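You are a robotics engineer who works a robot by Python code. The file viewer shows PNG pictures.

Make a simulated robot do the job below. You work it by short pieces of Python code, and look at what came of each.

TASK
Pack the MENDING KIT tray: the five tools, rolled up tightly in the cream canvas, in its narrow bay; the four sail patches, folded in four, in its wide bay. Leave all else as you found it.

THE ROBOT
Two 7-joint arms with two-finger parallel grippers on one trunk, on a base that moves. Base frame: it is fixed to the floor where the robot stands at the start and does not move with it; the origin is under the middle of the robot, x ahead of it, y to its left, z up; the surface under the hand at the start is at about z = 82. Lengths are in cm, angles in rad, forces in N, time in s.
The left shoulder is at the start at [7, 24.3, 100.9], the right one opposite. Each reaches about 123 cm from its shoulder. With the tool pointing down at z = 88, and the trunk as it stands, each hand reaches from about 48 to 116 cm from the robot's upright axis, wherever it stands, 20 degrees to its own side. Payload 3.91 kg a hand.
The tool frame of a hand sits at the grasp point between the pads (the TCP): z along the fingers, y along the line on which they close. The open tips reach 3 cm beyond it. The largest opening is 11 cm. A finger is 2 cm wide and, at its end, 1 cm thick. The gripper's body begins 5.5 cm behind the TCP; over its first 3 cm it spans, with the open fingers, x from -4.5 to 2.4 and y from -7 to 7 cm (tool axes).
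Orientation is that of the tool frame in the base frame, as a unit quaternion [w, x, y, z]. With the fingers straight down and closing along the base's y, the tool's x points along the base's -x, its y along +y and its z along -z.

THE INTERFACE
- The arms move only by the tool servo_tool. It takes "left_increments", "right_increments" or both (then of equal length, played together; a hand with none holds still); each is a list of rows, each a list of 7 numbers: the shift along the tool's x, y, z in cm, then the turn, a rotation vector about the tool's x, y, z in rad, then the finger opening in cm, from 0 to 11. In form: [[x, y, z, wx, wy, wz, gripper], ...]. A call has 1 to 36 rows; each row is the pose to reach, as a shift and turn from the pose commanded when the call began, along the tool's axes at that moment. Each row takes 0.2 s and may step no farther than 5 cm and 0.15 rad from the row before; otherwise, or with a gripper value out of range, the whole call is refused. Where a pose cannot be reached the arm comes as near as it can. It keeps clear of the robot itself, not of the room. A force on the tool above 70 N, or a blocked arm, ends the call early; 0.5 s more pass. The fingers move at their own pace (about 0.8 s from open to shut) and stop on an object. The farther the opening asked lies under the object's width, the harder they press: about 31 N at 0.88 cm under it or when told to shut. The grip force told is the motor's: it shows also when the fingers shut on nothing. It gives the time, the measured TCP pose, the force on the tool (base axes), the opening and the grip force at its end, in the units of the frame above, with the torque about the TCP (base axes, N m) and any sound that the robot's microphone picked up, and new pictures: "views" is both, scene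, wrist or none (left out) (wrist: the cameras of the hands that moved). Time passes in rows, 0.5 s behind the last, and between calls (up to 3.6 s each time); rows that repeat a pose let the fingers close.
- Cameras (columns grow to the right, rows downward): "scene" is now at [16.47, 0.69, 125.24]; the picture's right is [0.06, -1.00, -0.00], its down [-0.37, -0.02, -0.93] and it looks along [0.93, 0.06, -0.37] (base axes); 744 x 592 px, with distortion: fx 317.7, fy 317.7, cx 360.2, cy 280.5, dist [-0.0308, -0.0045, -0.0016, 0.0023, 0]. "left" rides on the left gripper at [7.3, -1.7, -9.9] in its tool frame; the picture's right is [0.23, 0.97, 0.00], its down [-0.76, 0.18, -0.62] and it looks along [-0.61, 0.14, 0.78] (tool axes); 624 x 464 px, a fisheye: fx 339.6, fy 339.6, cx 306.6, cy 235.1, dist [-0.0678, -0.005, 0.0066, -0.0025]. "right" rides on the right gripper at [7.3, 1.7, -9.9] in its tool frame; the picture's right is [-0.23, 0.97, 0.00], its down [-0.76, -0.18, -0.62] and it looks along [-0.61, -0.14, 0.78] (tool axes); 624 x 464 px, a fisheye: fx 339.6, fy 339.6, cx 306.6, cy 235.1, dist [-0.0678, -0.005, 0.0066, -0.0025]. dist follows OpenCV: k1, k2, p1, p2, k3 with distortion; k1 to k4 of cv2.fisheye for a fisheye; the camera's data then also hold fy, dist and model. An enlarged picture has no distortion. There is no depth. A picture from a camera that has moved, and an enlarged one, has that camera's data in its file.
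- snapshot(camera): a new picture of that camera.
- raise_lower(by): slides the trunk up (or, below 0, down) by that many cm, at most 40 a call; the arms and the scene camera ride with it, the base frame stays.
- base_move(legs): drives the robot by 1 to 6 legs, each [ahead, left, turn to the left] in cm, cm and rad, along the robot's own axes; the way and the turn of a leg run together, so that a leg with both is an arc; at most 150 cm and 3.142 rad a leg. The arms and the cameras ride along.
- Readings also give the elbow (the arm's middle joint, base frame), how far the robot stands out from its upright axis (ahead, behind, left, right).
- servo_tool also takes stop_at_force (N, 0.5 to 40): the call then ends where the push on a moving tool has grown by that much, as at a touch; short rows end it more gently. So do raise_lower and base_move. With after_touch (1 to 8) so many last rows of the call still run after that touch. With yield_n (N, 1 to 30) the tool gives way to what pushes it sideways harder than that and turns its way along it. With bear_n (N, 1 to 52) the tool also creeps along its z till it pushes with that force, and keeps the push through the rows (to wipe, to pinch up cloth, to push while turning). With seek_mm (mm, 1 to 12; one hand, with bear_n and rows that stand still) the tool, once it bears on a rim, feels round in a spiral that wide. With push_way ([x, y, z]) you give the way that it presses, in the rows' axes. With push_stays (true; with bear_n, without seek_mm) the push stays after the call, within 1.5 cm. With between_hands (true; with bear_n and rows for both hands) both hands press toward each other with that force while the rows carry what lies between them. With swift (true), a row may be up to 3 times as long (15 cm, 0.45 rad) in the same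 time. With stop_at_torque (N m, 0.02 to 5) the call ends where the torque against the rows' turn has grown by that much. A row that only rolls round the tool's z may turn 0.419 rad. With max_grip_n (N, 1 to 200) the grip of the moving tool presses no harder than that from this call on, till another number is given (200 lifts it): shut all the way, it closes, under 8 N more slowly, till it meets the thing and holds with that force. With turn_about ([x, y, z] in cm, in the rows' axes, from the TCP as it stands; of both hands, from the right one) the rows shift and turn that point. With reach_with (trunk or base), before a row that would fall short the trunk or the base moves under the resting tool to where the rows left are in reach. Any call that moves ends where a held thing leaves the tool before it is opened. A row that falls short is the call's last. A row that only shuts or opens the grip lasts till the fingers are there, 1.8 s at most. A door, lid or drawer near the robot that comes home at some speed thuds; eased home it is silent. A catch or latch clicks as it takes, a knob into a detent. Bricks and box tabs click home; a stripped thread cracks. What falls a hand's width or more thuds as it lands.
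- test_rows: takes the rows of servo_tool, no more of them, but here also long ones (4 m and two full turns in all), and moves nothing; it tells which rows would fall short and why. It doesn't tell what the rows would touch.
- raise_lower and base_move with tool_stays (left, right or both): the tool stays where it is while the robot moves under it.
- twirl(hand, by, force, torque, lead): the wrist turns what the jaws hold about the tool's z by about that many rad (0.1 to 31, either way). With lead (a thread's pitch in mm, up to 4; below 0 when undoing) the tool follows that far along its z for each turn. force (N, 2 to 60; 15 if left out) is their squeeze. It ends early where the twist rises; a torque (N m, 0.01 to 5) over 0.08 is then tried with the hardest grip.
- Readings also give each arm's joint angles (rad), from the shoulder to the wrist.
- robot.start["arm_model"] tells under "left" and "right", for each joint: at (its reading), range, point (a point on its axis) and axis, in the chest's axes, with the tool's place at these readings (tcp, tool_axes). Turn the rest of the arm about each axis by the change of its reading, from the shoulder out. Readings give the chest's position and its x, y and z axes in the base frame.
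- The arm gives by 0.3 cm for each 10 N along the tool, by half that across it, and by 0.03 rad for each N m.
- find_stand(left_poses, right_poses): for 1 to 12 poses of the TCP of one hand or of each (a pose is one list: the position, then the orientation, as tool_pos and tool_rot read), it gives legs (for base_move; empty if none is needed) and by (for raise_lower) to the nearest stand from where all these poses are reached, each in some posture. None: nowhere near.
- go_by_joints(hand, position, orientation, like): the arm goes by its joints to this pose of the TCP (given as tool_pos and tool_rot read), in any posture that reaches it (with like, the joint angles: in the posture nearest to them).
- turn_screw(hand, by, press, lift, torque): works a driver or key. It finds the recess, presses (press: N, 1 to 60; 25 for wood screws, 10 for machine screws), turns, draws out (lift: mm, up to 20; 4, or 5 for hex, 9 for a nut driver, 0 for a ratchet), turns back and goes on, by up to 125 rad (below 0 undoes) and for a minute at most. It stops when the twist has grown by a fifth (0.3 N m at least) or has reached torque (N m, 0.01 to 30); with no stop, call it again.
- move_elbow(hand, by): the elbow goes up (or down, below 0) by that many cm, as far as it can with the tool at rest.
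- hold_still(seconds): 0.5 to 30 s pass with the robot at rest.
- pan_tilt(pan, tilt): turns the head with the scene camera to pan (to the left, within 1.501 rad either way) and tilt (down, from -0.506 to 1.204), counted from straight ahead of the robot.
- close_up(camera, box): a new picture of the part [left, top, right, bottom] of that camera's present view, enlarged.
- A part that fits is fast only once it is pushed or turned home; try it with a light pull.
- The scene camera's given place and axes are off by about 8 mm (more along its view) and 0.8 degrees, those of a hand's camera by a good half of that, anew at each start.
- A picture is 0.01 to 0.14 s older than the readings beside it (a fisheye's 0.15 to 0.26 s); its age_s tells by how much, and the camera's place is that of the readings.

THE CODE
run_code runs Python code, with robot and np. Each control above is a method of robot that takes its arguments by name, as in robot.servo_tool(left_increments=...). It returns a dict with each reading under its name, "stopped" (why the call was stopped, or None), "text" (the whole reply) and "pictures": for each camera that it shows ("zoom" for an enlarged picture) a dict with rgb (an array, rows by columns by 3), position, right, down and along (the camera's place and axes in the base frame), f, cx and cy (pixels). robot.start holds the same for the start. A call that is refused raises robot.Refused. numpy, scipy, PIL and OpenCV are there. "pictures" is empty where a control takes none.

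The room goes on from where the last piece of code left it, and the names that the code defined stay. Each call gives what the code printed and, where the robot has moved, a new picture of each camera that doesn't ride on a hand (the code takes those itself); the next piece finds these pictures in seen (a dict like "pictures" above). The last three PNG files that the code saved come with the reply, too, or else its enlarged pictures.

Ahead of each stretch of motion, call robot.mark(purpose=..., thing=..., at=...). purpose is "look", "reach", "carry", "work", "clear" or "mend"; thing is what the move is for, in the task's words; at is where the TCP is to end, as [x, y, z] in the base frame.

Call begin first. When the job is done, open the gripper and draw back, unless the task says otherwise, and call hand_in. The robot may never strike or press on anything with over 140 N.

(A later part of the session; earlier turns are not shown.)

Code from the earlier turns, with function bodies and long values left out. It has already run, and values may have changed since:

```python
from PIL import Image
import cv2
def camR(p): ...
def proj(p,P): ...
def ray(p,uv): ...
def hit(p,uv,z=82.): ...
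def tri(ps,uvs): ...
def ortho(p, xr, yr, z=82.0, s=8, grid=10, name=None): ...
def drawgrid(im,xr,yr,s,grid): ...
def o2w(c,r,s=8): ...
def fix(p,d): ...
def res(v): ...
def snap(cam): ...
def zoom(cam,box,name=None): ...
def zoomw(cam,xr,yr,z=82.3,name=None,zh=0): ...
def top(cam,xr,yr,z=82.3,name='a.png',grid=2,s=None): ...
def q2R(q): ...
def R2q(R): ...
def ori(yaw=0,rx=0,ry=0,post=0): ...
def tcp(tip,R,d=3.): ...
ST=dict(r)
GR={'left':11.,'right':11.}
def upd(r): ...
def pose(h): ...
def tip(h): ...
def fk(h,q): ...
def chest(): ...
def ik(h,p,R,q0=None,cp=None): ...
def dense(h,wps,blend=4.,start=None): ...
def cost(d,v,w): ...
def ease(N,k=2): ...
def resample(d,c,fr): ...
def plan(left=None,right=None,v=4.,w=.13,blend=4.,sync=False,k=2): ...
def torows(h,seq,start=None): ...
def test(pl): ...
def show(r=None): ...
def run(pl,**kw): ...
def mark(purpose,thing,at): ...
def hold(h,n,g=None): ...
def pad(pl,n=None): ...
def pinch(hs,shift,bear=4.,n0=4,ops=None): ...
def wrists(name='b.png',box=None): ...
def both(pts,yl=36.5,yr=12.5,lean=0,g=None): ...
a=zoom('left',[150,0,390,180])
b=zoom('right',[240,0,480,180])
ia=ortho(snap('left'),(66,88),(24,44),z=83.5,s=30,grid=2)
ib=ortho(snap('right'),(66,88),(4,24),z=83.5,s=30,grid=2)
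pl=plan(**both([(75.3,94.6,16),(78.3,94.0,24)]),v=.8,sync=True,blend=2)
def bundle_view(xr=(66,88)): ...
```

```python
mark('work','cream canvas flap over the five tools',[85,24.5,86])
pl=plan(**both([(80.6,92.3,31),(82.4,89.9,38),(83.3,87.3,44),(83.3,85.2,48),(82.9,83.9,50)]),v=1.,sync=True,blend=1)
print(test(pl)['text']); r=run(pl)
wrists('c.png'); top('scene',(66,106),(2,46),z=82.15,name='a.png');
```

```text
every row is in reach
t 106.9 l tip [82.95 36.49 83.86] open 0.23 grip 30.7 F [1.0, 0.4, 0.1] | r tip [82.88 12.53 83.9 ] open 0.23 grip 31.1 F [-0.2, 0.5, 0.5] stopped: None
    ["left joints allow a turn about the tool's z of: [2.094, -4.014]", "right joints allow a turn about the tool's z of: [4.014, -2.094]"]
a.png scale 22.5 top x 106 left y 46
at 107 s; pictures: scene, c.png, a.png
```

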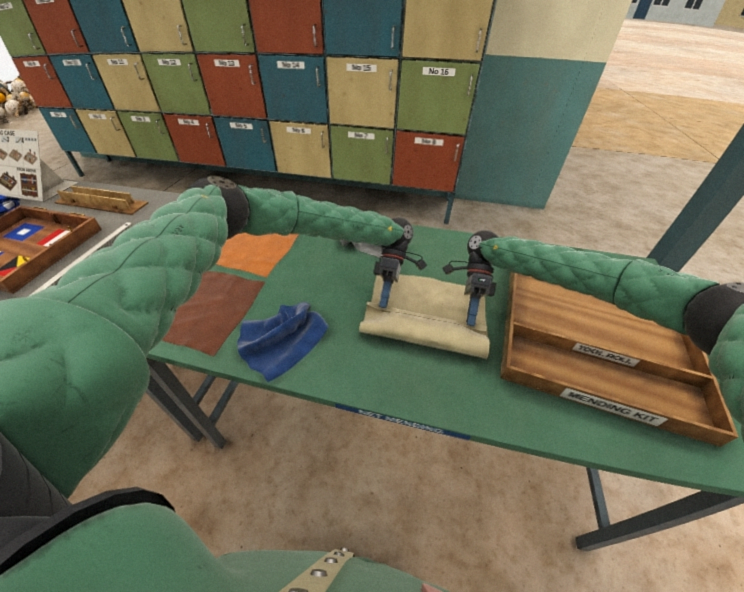

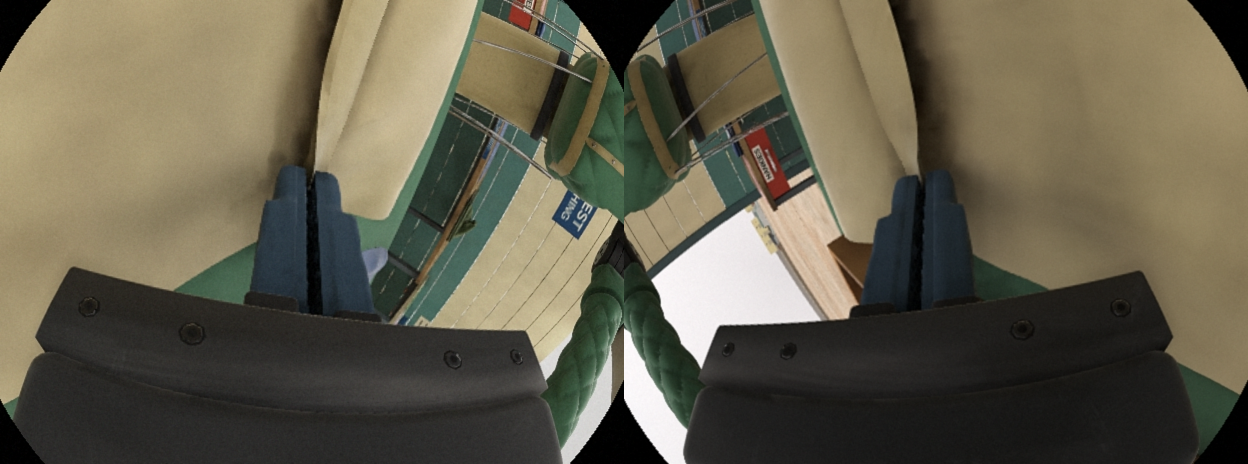

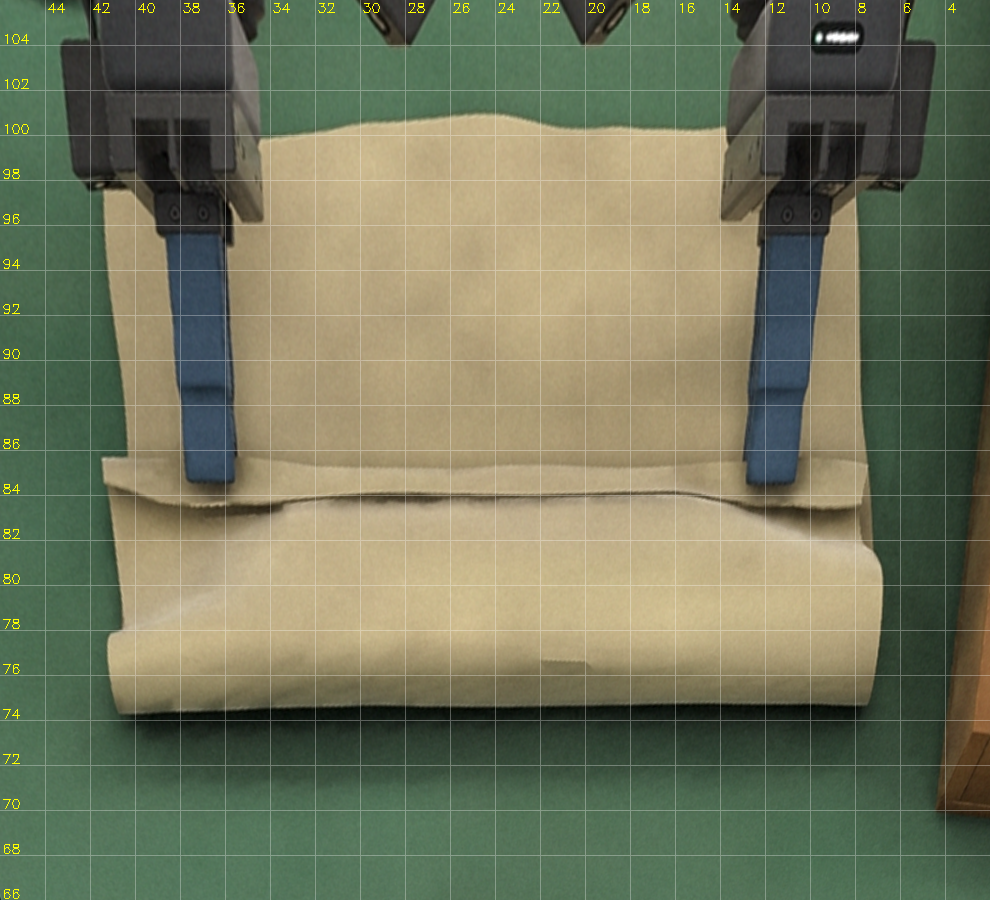

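```python
YC=24.3; DY=5.3; LEAN=25
def hp(h,x,z,a,g=None,dy=None,lean=None):
    s=1 if h=='left' else -1; R=ori(s*90,-s*(LEAN if lean is None else lean),a)
    return (tcp([x,YC+s*(DY if dy is None else dy),z],R),R,g)
mark('reach','canvas bundle with the five tools',[78,24.3,91])
pl={}
for h in('left','right'):
    p,R=pose(h); pl[h]=[(p+[0.1,0,.3],R,2.5),(p+[0.3,0,.6],R,2.5),(p+[0.6,0,.8],R,2.5)]; GR[h]=2.5
p2=plan(**{h:[hp(h,86,86,50,2.5,12,0),hp(h,85,90,35,6,11,8),hp(h,78,90,0,11),hp(h,78,87.5,0,11)] for h in('left','right')},v=2.5,sync=True,blend=2)
pl={h:pl[h]+p2[h][1:] for h in pl}
print(test(pl)['text'])
```

```text
every row is in reach
at 107 s; pictures: scene
```

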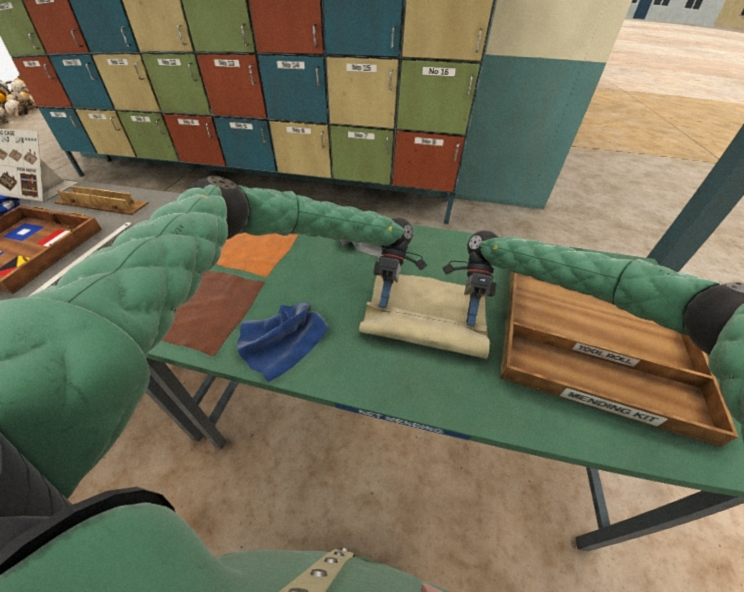

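```python
r=run(pl)
wrists('c.png'); top('scene',(66,106),(2,46),z=82.15,name='a.png');
def wtop(xr,z=84,name='b.png',yl=(24,44),yr=(4,24),s=30):
    ia=ortho(snap('left'),xr,yl,z=z,s=s,grid=2); ib=ortho(snap('right'),xr,yr,z=z,s=s,grid=2)
    Image.fromarray(np.hstack([ia,ib])).save(name)
wtop((68,92))
```

```text
t 110.2 l tip [78.01 29.57 87.45] open 11.00 grip 0.1 F [-0.1, -0.5, 0.4] | r tip [77.99 18.93 87.55] open 11.00 grip 0.1 F [-0.1, 0.4, -0.2] stopped: None
    ["left joints allow a turn about the tool's z of: [2.443, -3.491]", "right joints allow a turn about the tool's z of: [3.491, -2.443]"]
a.png scale 22.5 top x 106 left y 46
at 110 s; pictures: scene, c.png, a.png, b.png
```

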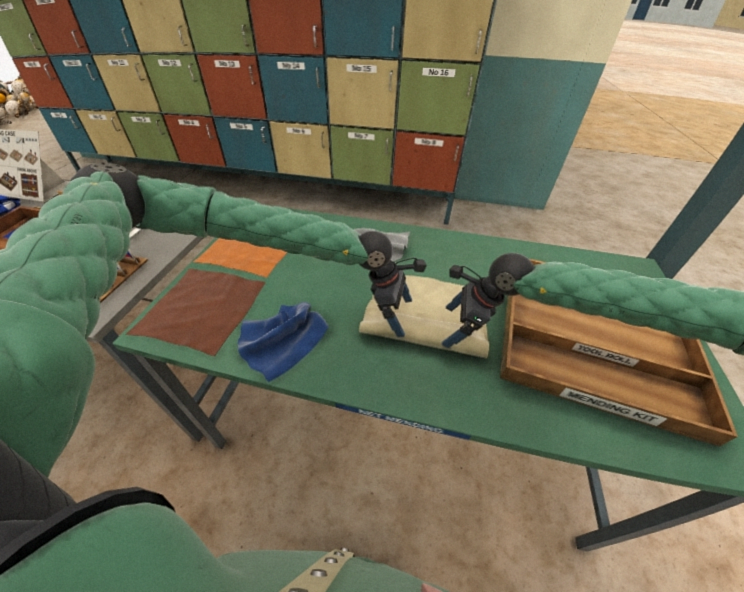

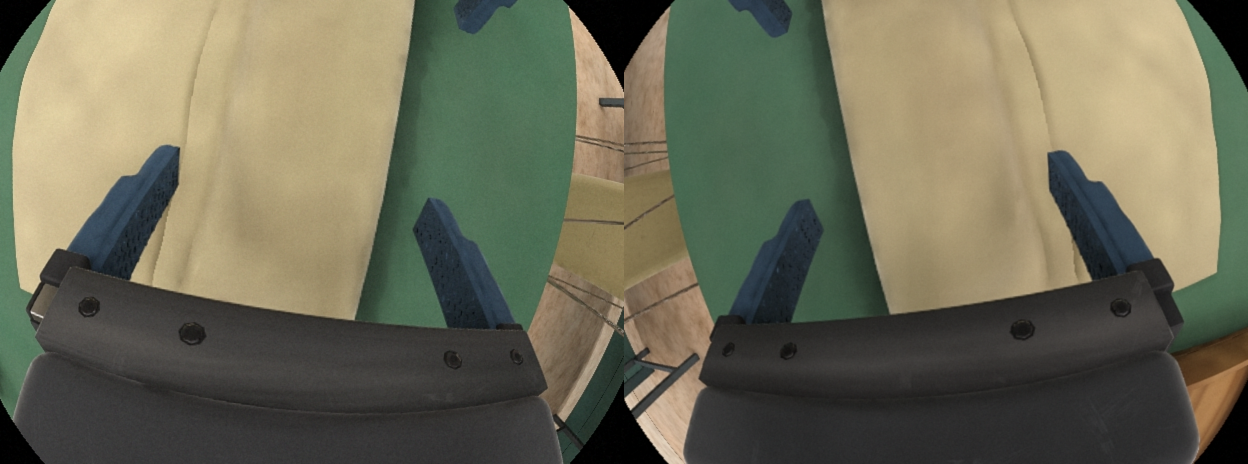

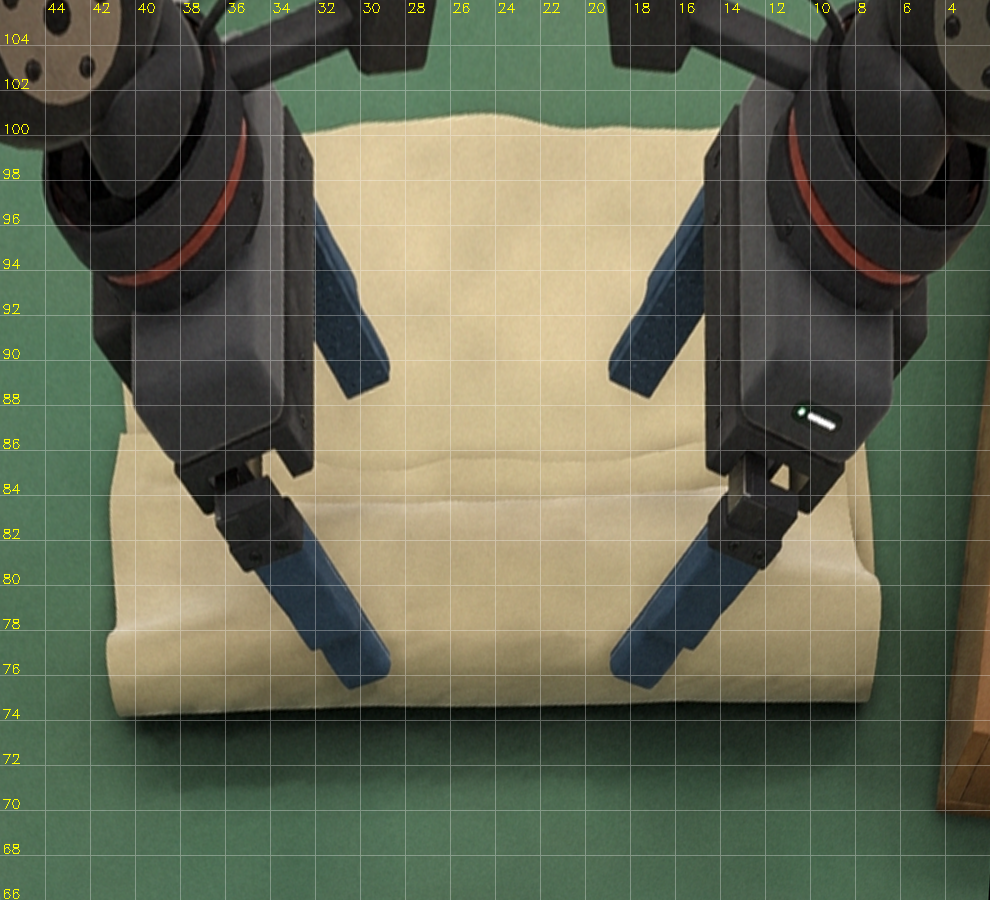

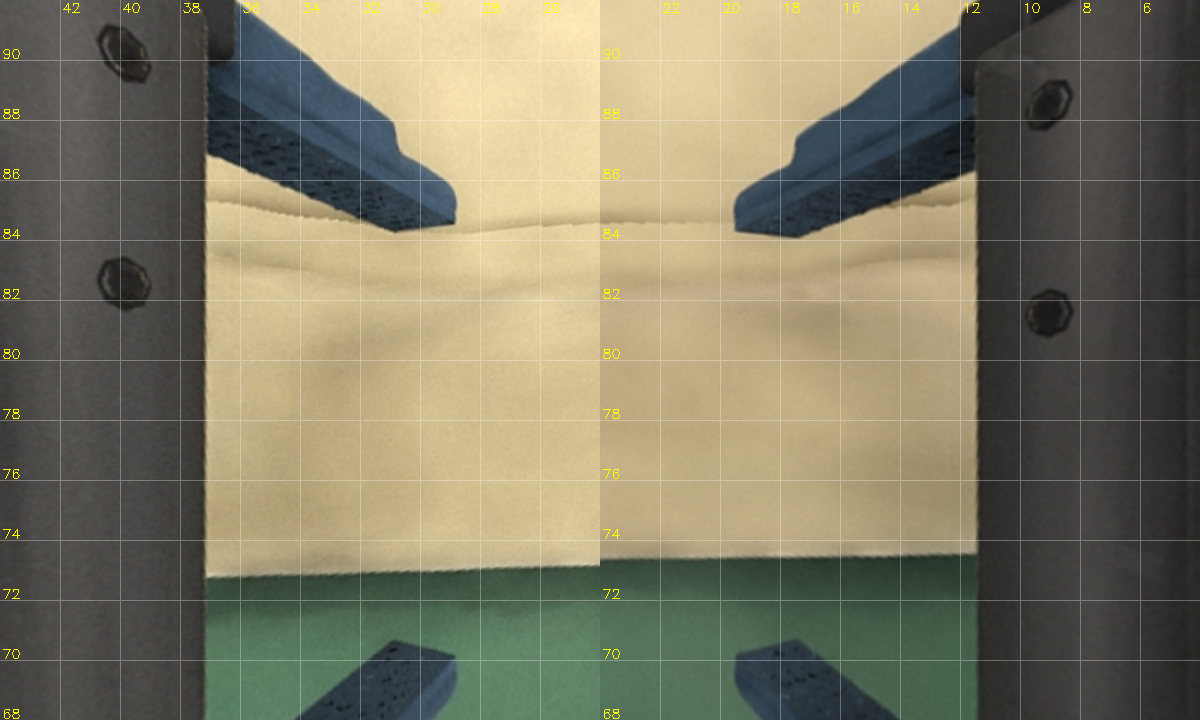

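```python
p=snap('left'); P,R=pose('left')
def toolplane(p,uv,x0):
    o=R.inv().apply(p['position']-P); d=R.inv().apply(ray(p,uv)); t=(x0-o[0])/d[:,0]; return (o+d*t[:,None]).round(2)
print(toolplane(p,[(71,267),(530,331),(38,345),(547,392)],2.4))
# outline picture in the finger's front plane
ys=np.arange(-9,9,1/50); zs=np.arange(4,-8,-1/50); Y,Z=np.meshgrid(ys,zs)
W=R.apply(np.stack([np.ones_like(Y),Y,Z],-1).reshape(-1,3)).reshape(Y.shape+(3,))+P
uv=proj(p,W).astype(np.float32); im=cv2.remap(np.ascontiguousarray(p['rgb']),uv[...,0],uv[...,1],cv2.INTER_CUBIC)
im=(255*(im/255.)**.6).astype(np.uint8)
for y in range(-9,9): cv2.line(im,((y+9)*50,0),((y+9)*50,600),(255,0,0),1); cv2.putText(im,str(y),((y+9)*50+2,12),0,.45,(0,0,0))
for z in range(-8,4): cv2.line(im,(0,(4-z)*50),(900,(4-z)*50),(255,0,0),1); cv2.putText(im,str(z),(2,(4-z)*50-2),0,.45,(0,0,0))
Image.fromarray(im).save('a.png')
YC=23.3;DY=3.9;LEAN=27
for ang in (0,70):
  pl=plan(**{h:[hp(h,77.5,82.9,0,11),hp(h,78,86,ang,11)] for h in('left','right')},v=1.5,sync=True); print(test(pl)['text'])
```

```text
[[ 2.4  -5.26 -5.79]
 [ 2.4   5.77 -5.78]
 [ 2.4  -5.11 -7.75]
 [ 2.4   5.5  -7.73]]
every row is in reach
every row is in reach
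at 110 s; pictures: scene, a.png
```

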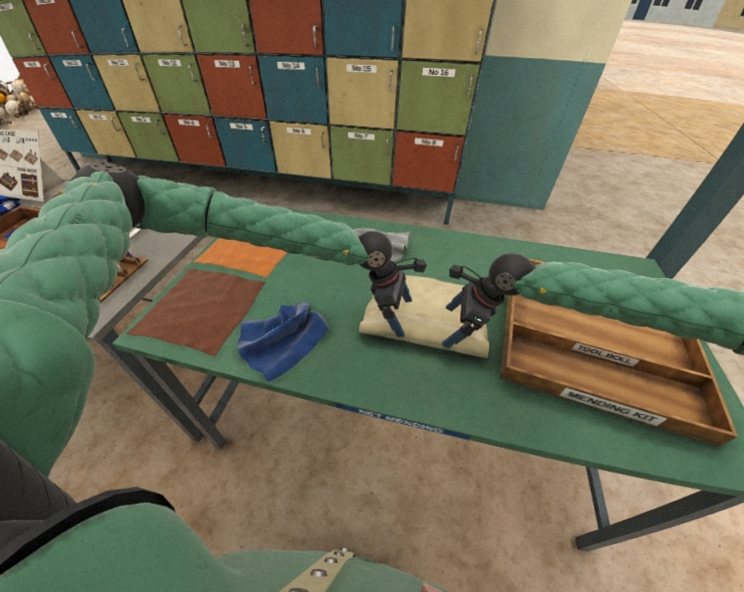

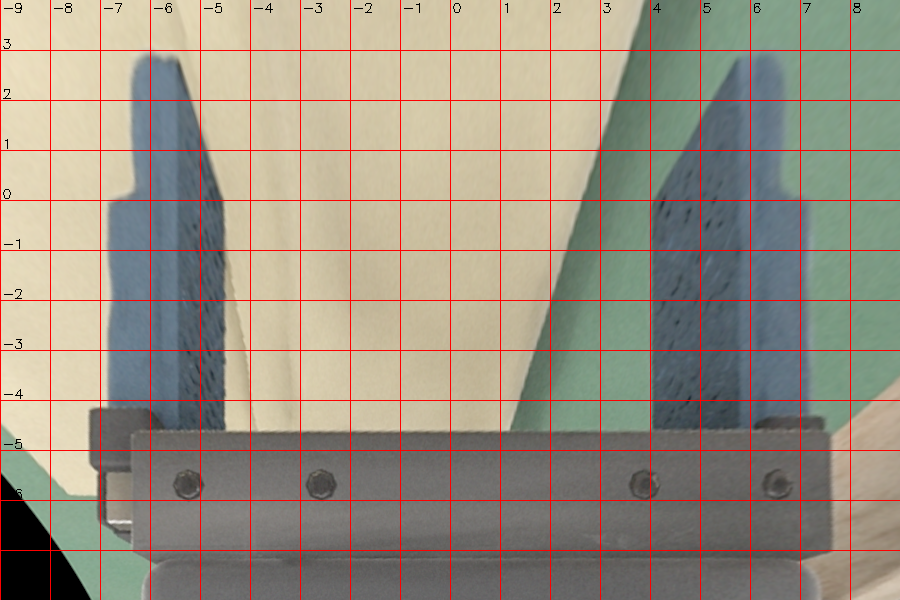

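```python
HS=('left','right')
mark('reach','canvas bundle with the five tools',[77.5,23.3,85.6])
pl=plan(**{h:[hp(h,77.5,86,0,11),hp(h,77.5,82.9,0,11)] for h in HS},v=1.2,sync=True,blend=1,k=1); r=run(pl)
pl={h:[hp(h,77.5,82.9,0,g) for g in (10,9,8,7,6,5,0,0,0,0,0)] for h in HS}
r=run(pl,max_grip_n=14)
wrists('c.png'); zoomw('scene',(66,100),(2,46),zh=8,name='a.png'); wtop((68,92))
```

```text
t 111.9 l tip [77.51 27.21 82.95] open 11.00 grip 0.1 F [-0.1, -0.3, 0.0] | r tip [77.52 19.39 82.87] open 11.00 grip 0.0 F [-0.2, -0.1, 0.4] stopped: None
    ["left joints allow a turn about the tool's z of: [2.443, -3.491]", "right joints allow a turn about the tool's z of: [3.491, -2.443]"]
t 121.2 l tip [77.57 27.19 83.07] open 6.27 grip 14.8 F [-1.0, -1.0, 6.2] | r tip [77.54 19.39 83.16] open 6.24 grip 15.2 F [-1.7, -0.3, 6.6] stopped: None
    ['left_mean force: [-0.5, -0.52, 1.21]', 'right_mean force: [0.5, 0.14, 0.93]', "left joints allow a turn about the tool's z of: [2.443, -3.491]", "right joints allow a turn about the tool's z of: [3.491, -2.443]"]
at 124 s; pictures: scene, c.png, a.png, b.png
```

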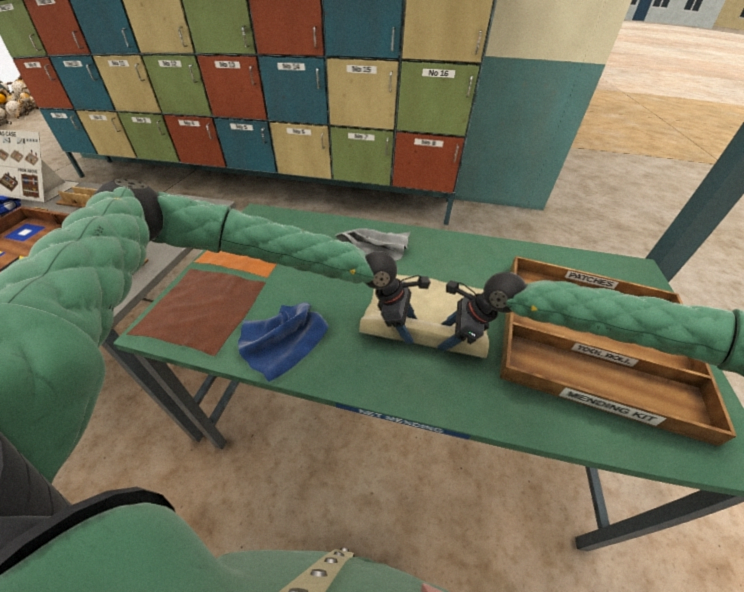

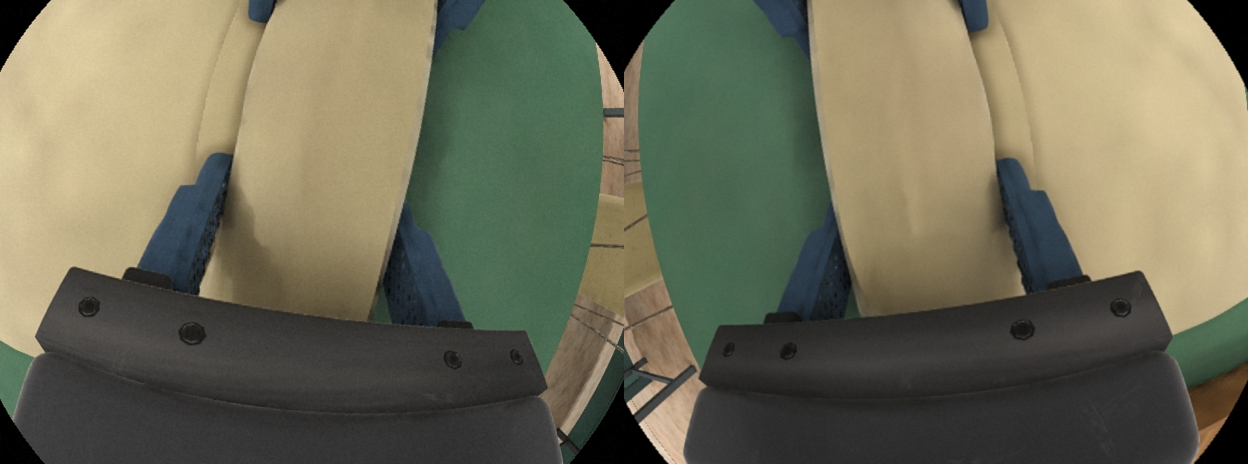

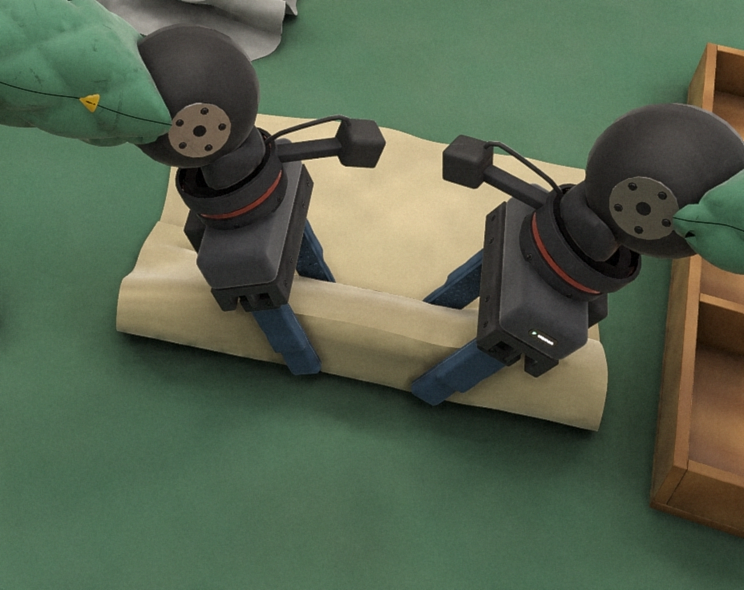

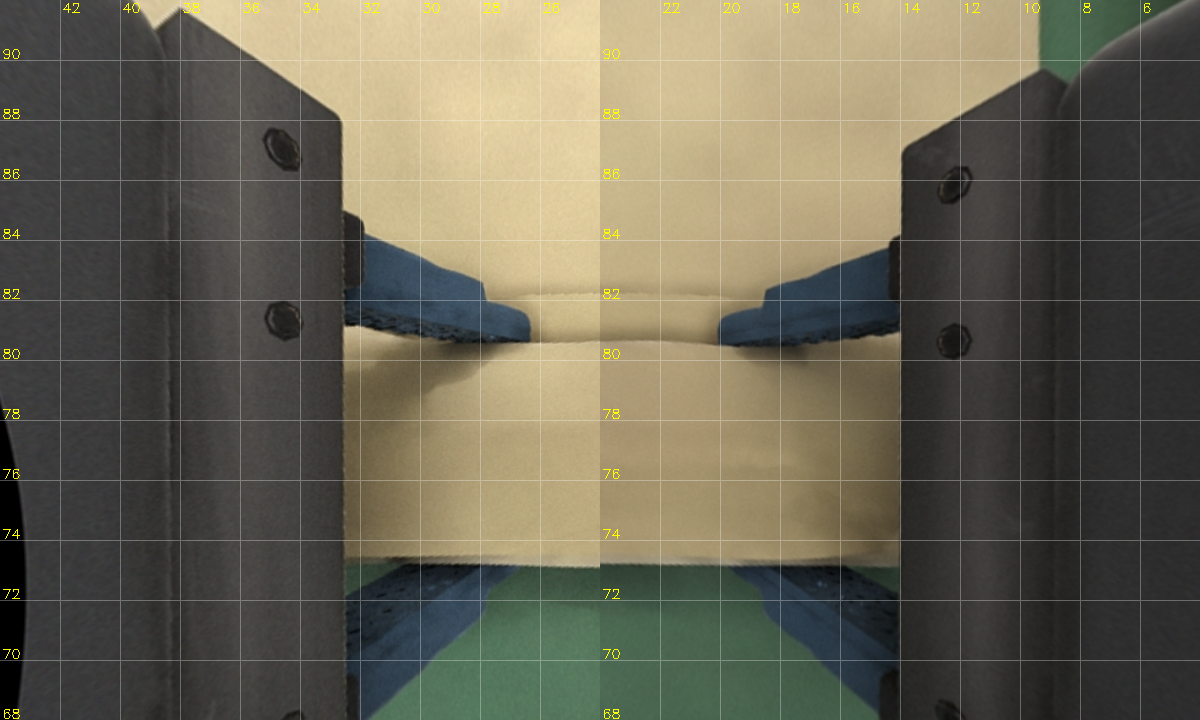

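```python
def cmdpose(h):
    p,R=pose(h); F=np.array(ST[h+'_wrist_force'],float)
    if np.linalg.norm(F)>2.5:
        f=R.inv().apply(F); p=p-R.apply(f*[.015,.015,.03])
    return p,R
def torows(h,seq,start=None):
    p0,R0=start or cmdpose(h); return [[float(a) for a in np.r_[R0.inv().apply(x-p0),(R0.inv()*R).as_rotvec(),g]] for x,R,g in seq]
def hull(w):
    o=[]
    for sx in(-1,1):
        for sy in(-1,1):
            o+=[(sx*.9,sy*w/2,3),(sx*.9,sy*(w/2+.6),3),(sx*.95,sy*(w/2+.88),2.85),(sx*1,sy*(w/2+.97),2.5),(sx*1,sy*(w/2+1.42),0),(sx*1.2,sy*(w/2+1.75),-4.2),(sx*2.4,sy*5.5,-5.5)]
    return np.array(o)
def low(P,R,w): return (R.apply(hull(w))+P)[:,2].min()
def onfloor(h,xf,a,w,zlow,g,side=1,dy=None,lean=None):
    "pose with the inner tip edge of the front (side=1) or rear (-1) finger at x=xf and the lowest point at zlow"
    P,R,_=hp(h,0,0,a,g,dy,lean); n=np.array([np.cos(np.radians(a)),0,-np.sin(np.radians(a))])
    P=P+[xf-side*n[0]*w/2,0,0]; P[2]+=zlow-low(P,R,w); return (P,R,g)
w=6.25
mark('work','rolling the five tools up in the cream canvas',onfloor('left',75.5,75,w,82.4,0)[0]-[0,5,0])
A=np.r_[2,5,np.arange(10,72,5.),73,75]
pl={h:[onfloor(h,80.65-5*a/75,a,w,82.42+.2*max(0,1-a/15),0.) for a in A] for h in HS}
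print(test(pl)['text'], [ (R.apply(hull(w))+P)[:,2].argmin()%7 for P,R,g in pl['left']])
r=run(pl)
print(ST['left_joint angles'],ST['left_elbow'])
wrists('c.png'); zoomw('scene',(66,100),(2,46),zh=8,name='a.png');
```

```text
every row is in reach [np.int64(1), np.int64(1), np.int64(1), np.int64(1), np.int64(1), np.int64(2), np.int64(2), np.int64(2), np.int64(2), np.int64(2), np.int64(2), np.int64(2), np.int64(2), np.int64(2), np.int64(2), np.int64(3), np.int64(3)]
t 128.4 l tip [74.79 27.21 86.34] open 3.82 grip 13.1 F [0.6, 0.2, 0.7] | r tip [74.81 19.37 86.26] open 3.95 grip 13.6 F [0.7, 0.0, -3.0] stopped: None
    ["left joints allow a turn about the tool's z of: [2.618, -4.014]", "right joints allow a turn about the tool's z of: [4.014, -2.618]"]
[1.21, 0.483, -1.745, 1.297, -0.539, 1.644, -0.567] [61.4, 70.3, 113.2]
at 129 s; pictures: scene, c.png, a.png
```

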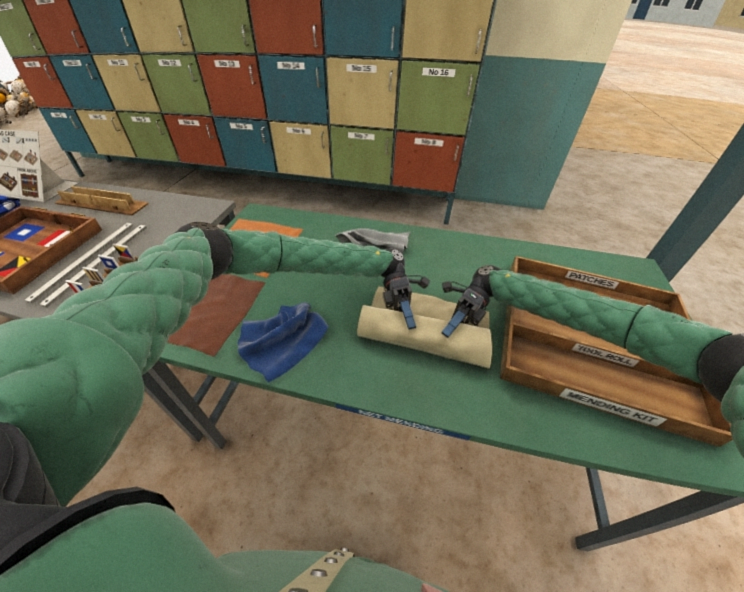

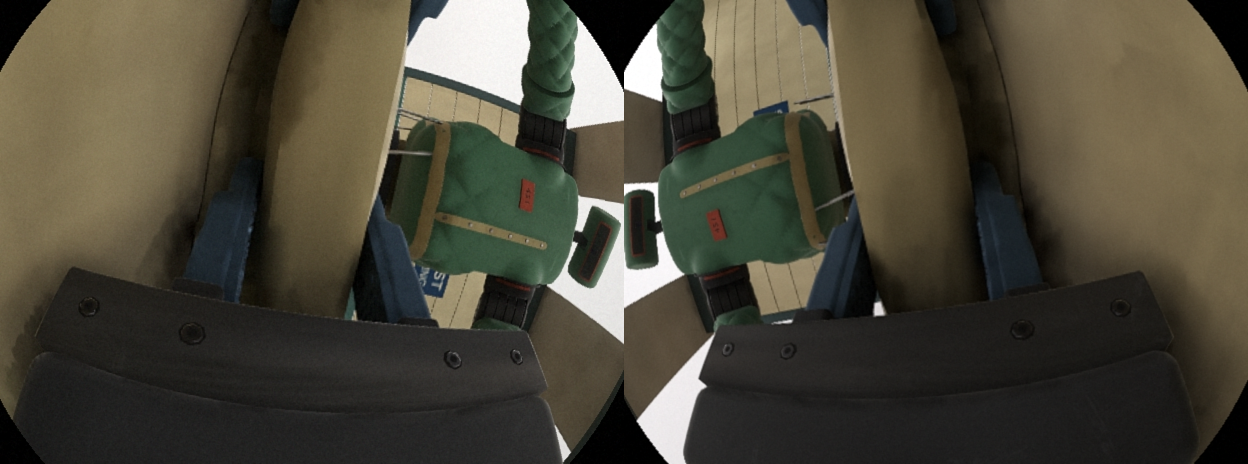

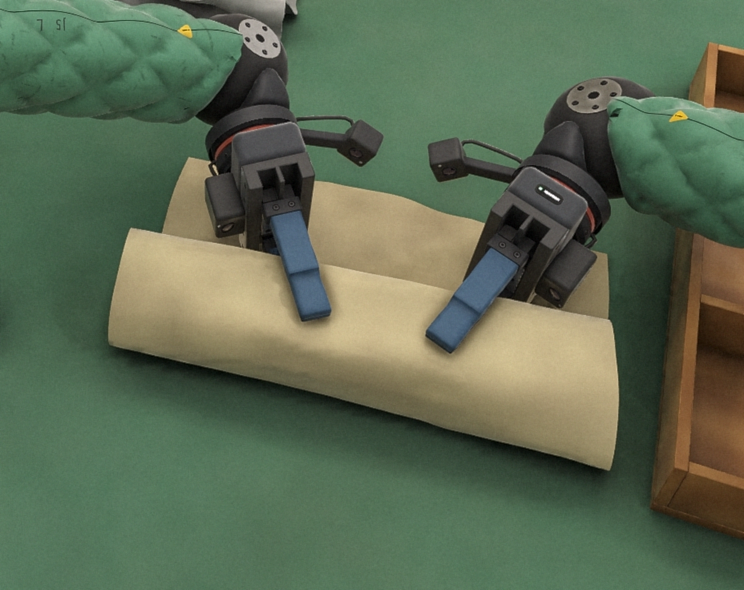

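```python
top('scene',(62,100),(2,46),z=82.15,name='a.png'); print(snap('scene')['position'])
def side(cam,y0,xr=(64,92),zr=(80,94),s=35,gam=.6):
    p=snap(cam); xs=np.arange(xr[0],xr[1],1/s); zs=np.arange(zr[1],zr[0],-1/s); X,Z=np.meshgrid(xs,zs)
    uv=proj(p,np.stack([X,np.full_like(X,y0),Z],-1)).astype(np.float32); im=cv2.remap(np.ascontiguousarray(p['rgb']),uv[...,0],uv[...,1],cv2.INTER_CUBIC)
    im=(255*(im/255.)**gam).astype(np.uint8)
    for x in range(xr[0],xr[1],2): cv2.line(im,((x-xr[0])*s,0),((x-xr[0])*s,im.shape[0]),(255,255,255),1); cv2.putText(im,str(x),((x-xr[0])*s+2,12),0,.45,(255,0,0))
    for z in range(zr[0],zr[1],2): cv2.line(im,(0,(zr[1]-z)*s),(im.shape[1],(zr[1]-z)*s),(255,255,255),1); cv2.putText(im,str(z),(2,(zr[1]-z)*s-2),0,.45,(255,0,0))
    return im
a=zoom('left',[150,0,470,320]); b=zoom('right',[150,0,470,320])
Image.fromarray((255*(np.hstack([a['rgb'],b['rgb']])/255.)**.55).astype(np.uint8)).save('b.png'); print(a['position'],b['position'])
print(hit(snap('left'),[(245,10),(225,80),(208,160)],82.3))
```

```text
a.png scale 23.68 top x 100 left y 46
[ 23.68   26.375 151.567]
[89.162 26.471 88.69 ] [89.69  20.138 88.457]
[[75.829 19.404 82.3  ]
 [75.757 23.12  82.3  ]
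 [75.668 26.779 82.3  ]]
at 129 s; pictures: a.png, b.png
```

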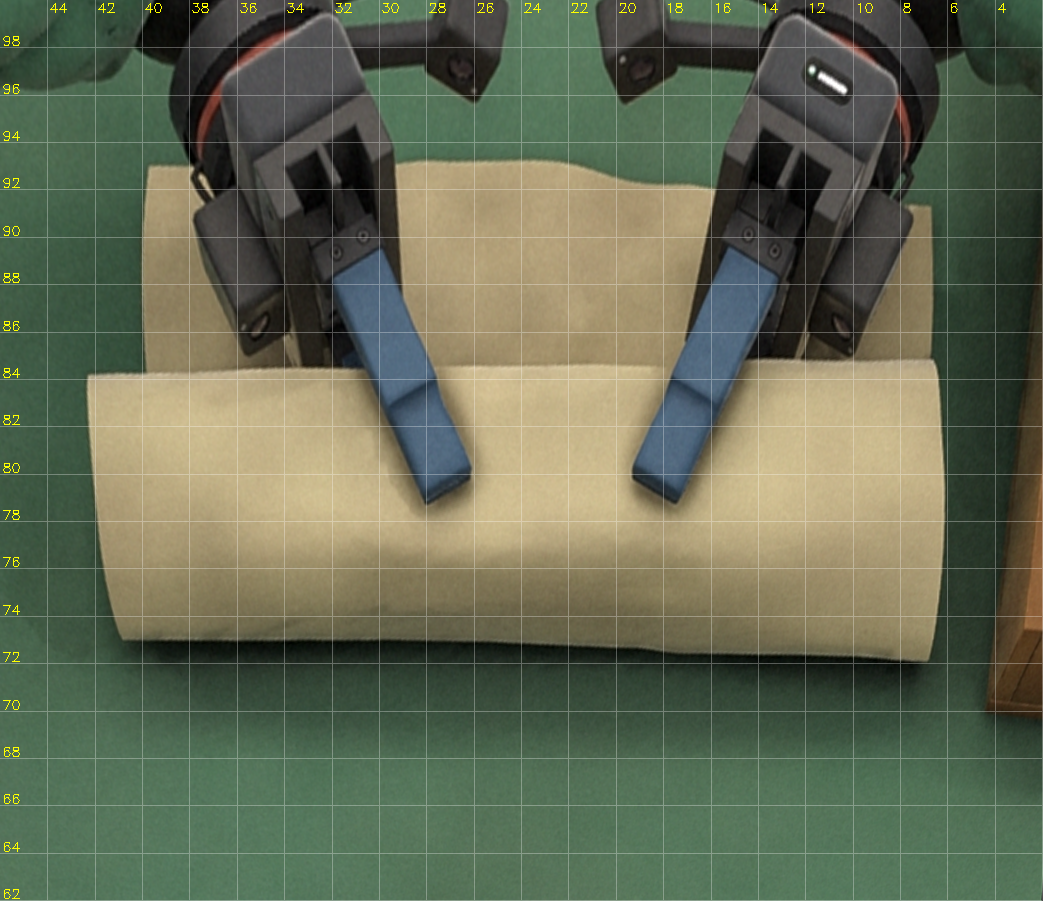

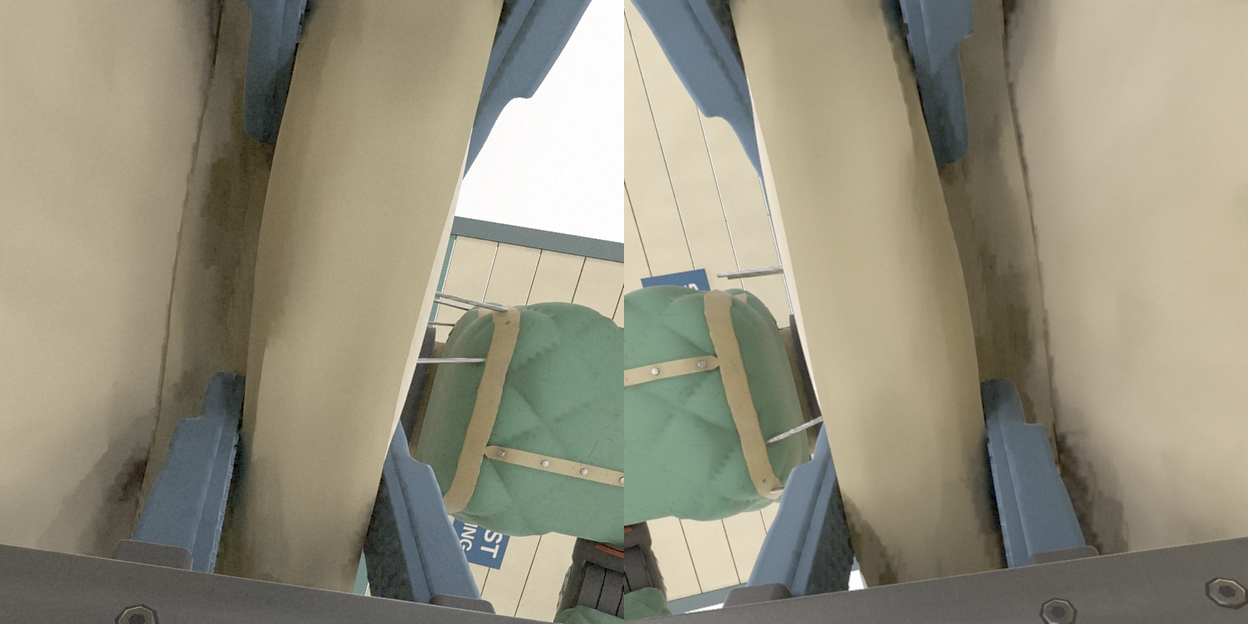

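```python
w=3.88
mark('work','cinching the tool roll',[74,23.3,86])
seq=[(75.25,73,83.45),(75.0,70,83.2),(74.6,67,82.9),(74.1,65,82.65),(73.5,64,82.55),(72.9,64,82.5),(72.3,64,82.5),(71.8,64,82.5),(71.5,64,82.5)]
print([low(*pose(h),w).round(2) for h in HS], (pose('left')[1].apply(hull(w))+pose('left')[0])[:,2].reshape(4,7).round(2))
def tiplow(h,xf,a,w,zt,g,side=1):
    P,R,_=onfloor(h,xf,a,w,0,g,side); Hh=(R.apply(hull(w))+P)[:,2].reshape(4,7); P=P+[0,0,zt-Hh[:,:4].min()]
    lo=low(P,R,w)
    if lo<82.35: P=P+[0,0,82.35-lo]
    return (P,R,g)
pl={h:[tiplow(h,x,a,w,z,0.) for x,a,z in seq] for h in HS}
print([(low(P,R,w).round(2),P.round(2)) for P,R,g in pl['left']], pose('left')[0]); print(test(pl)['text'])
```

```text
[np.float64(82.75), np.float64(82.64)] [[84.36 83.78 83.54 83.53 83.68 84.33 82.75]
 [88.11 88.69 88.99 89.15 90.17 91.45 93.37]
 [84.57 83.99 83.76 83.76 83.91 84.6  83.29]
 [88.31 88.89 89.2  89.38 90.4  91.72 93.91]]
[(np.float64(82.87), array([77.24, 28.56, 87.02])), (np.float64(83.0), array([76.85, 28.56, 86.87])), (np.float64(82.9), array([76.3 , 28.56, 86.66])), (np.float64(82.65), array([75.7 , 28.56, 86.46])), (np.float64(82.55), array([75.05, 28.56, 86.39])), (np.float64(82.5), array([74.45, 28.56, 86.34])), (np.float64(82.5), array([73.85, 28.56, 86.34])), (np.float64(82.5), array([73.35, 28.56, 86.34])), (np.float64(82.5), array([73.05, 28.56, 86.34]))] [77.38 28.56 87.04]
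every row is in reach
at 129 s; pictures: scene
```

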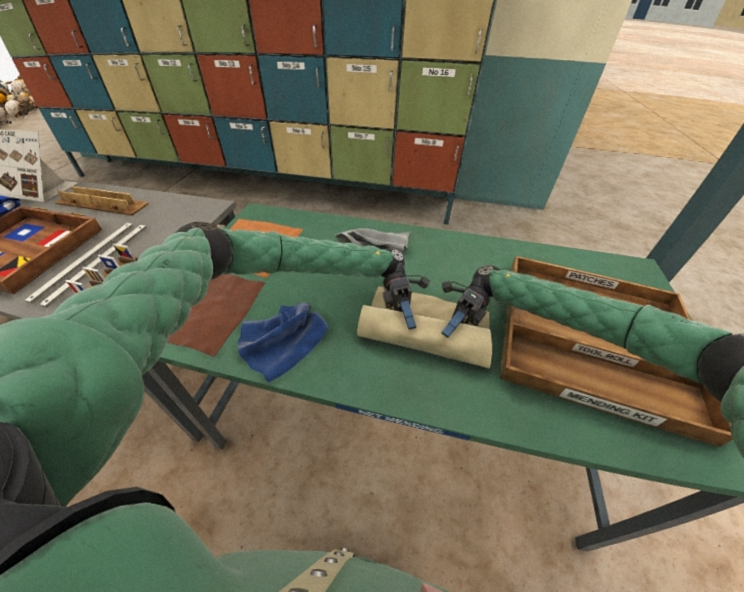

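```python
r=run(pl,stop_at_force=8)
def look(xr=(60,98)):
    top('scene',xr,(2,46),z=82.15,name='a.png')
    a=zoom('left',[150,0,470,320]); b=zoom('right',[150,0,470,320])
    Image.fromarray((255*(np.hstack([a['rgb'],b['rgb']])/255.)**.6).astype(np.uint8)).save('b.png'); print(a['position'],b['position']); return a,b
a,b=look()
```

```text
t 130.3 l tip [74.52 27.26 86.27] open 3.59 grip 14.3 F [1.8, 0.7, 1.4] | r tip [74.5  19.42 86.07] open 3.95 grip 13.4 F [0.3, -0.2, 0.6] stopped: stopped in row 4 (left hand): the force on the tool changed by as much as was asked; the commanded pose now lies on the row's line, as far along as the tool got
    ["left joints allow a turn about the tool's z of: [2.618, -4.014]", "right joints allow a turn about the tool's z of: [4.014, -2.618]", "stopped in row 4 (left hand): the force on the tool changed by as much as was asked; the commanded pose now lies on the row's line, as far along as the tool got"]
a.png scale 23.68 top x 98 left y 46
[88.628 26.589 89.656] [89.1   20.137 89.378]
at 131 s; pictures: scene, a.png, b.png
```

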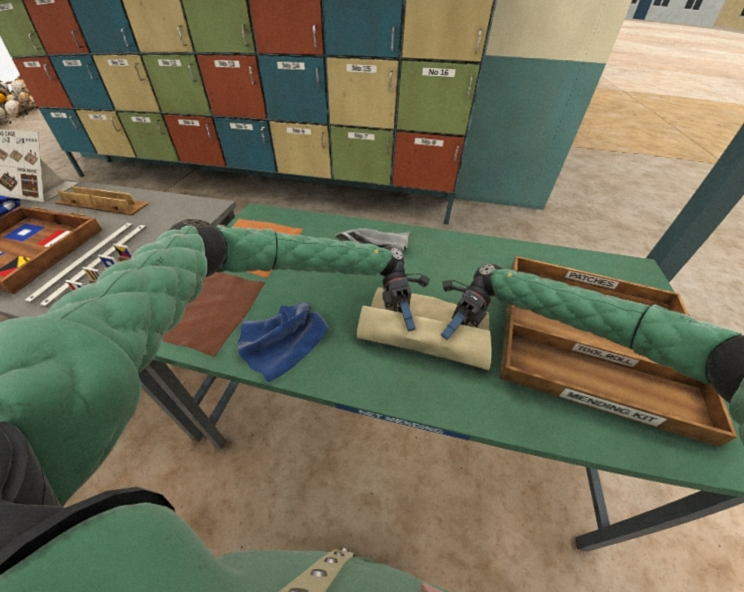

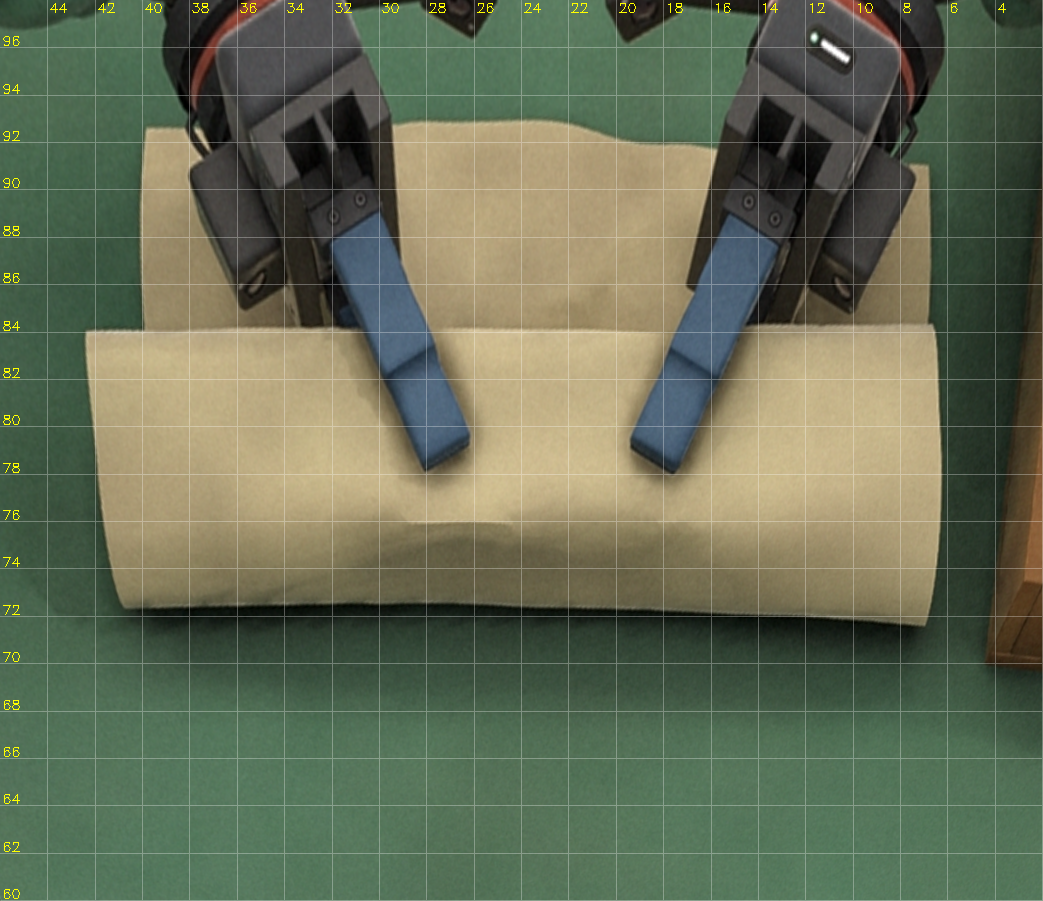

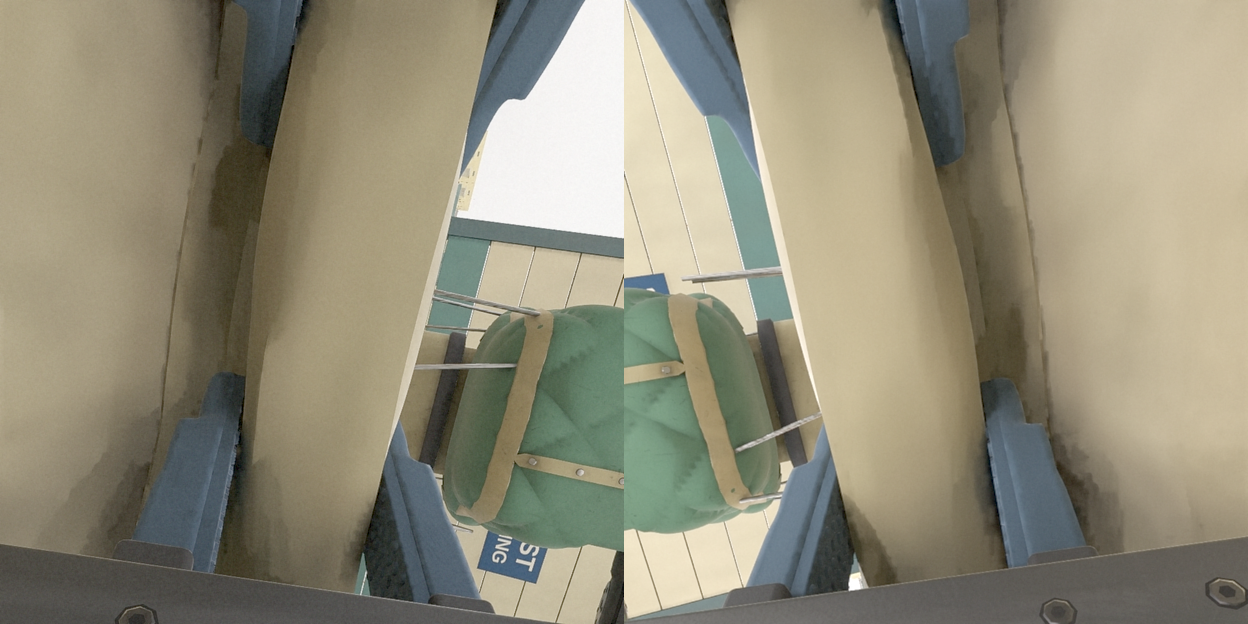

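```python
w=3.8
mark('work','tucking the canvas flap in under the tools',[78.5,23.3,86.3])
seq=[(75.5,69,83.75),(76.0,66,83.8),(76.6,63,83.7),(77.2,60,83.45),(77.6,58,83.1),(77.8,57,82.8),(77.8,57,82.5)]
pl={h:[tiplow(h,x,a,w,z,0.) for x,a,z in seq] for h in HS}
r=run(pl,stop_at_force=6)
a,b=look()
```

```text
t 131.9 l tip [74.66 27.18 86.44] open 2.24 grip 0.6 F [1.1, 0.8, -1.3] | r tip [74.77 19.39 86.33] open 3.51 grip 0.2 F [0.1, -0.5, 0.3] stopped: stopped in row 3 (right hand): the force on the tool changed by as much as was asked; the commanded pose now lies on the row's line, as far along as the tool got
    ["left joints allow a turn about the tool's z of: [2.618, -4.014]", "right joints allow a turn about the tool's z of: [4.014, -2.618]", "stopped in row 3 (right hand): the force on the tool changed by as much as was asked; the commanded pose now lies on the row's line, as far along as the tool got"]
a.png scale 23.68 top x 98 left y 46
[88.697 26.529 90.226] [89.3   20.047 90.053]
at 133 s; pictures: scene, a.png, b.png
```

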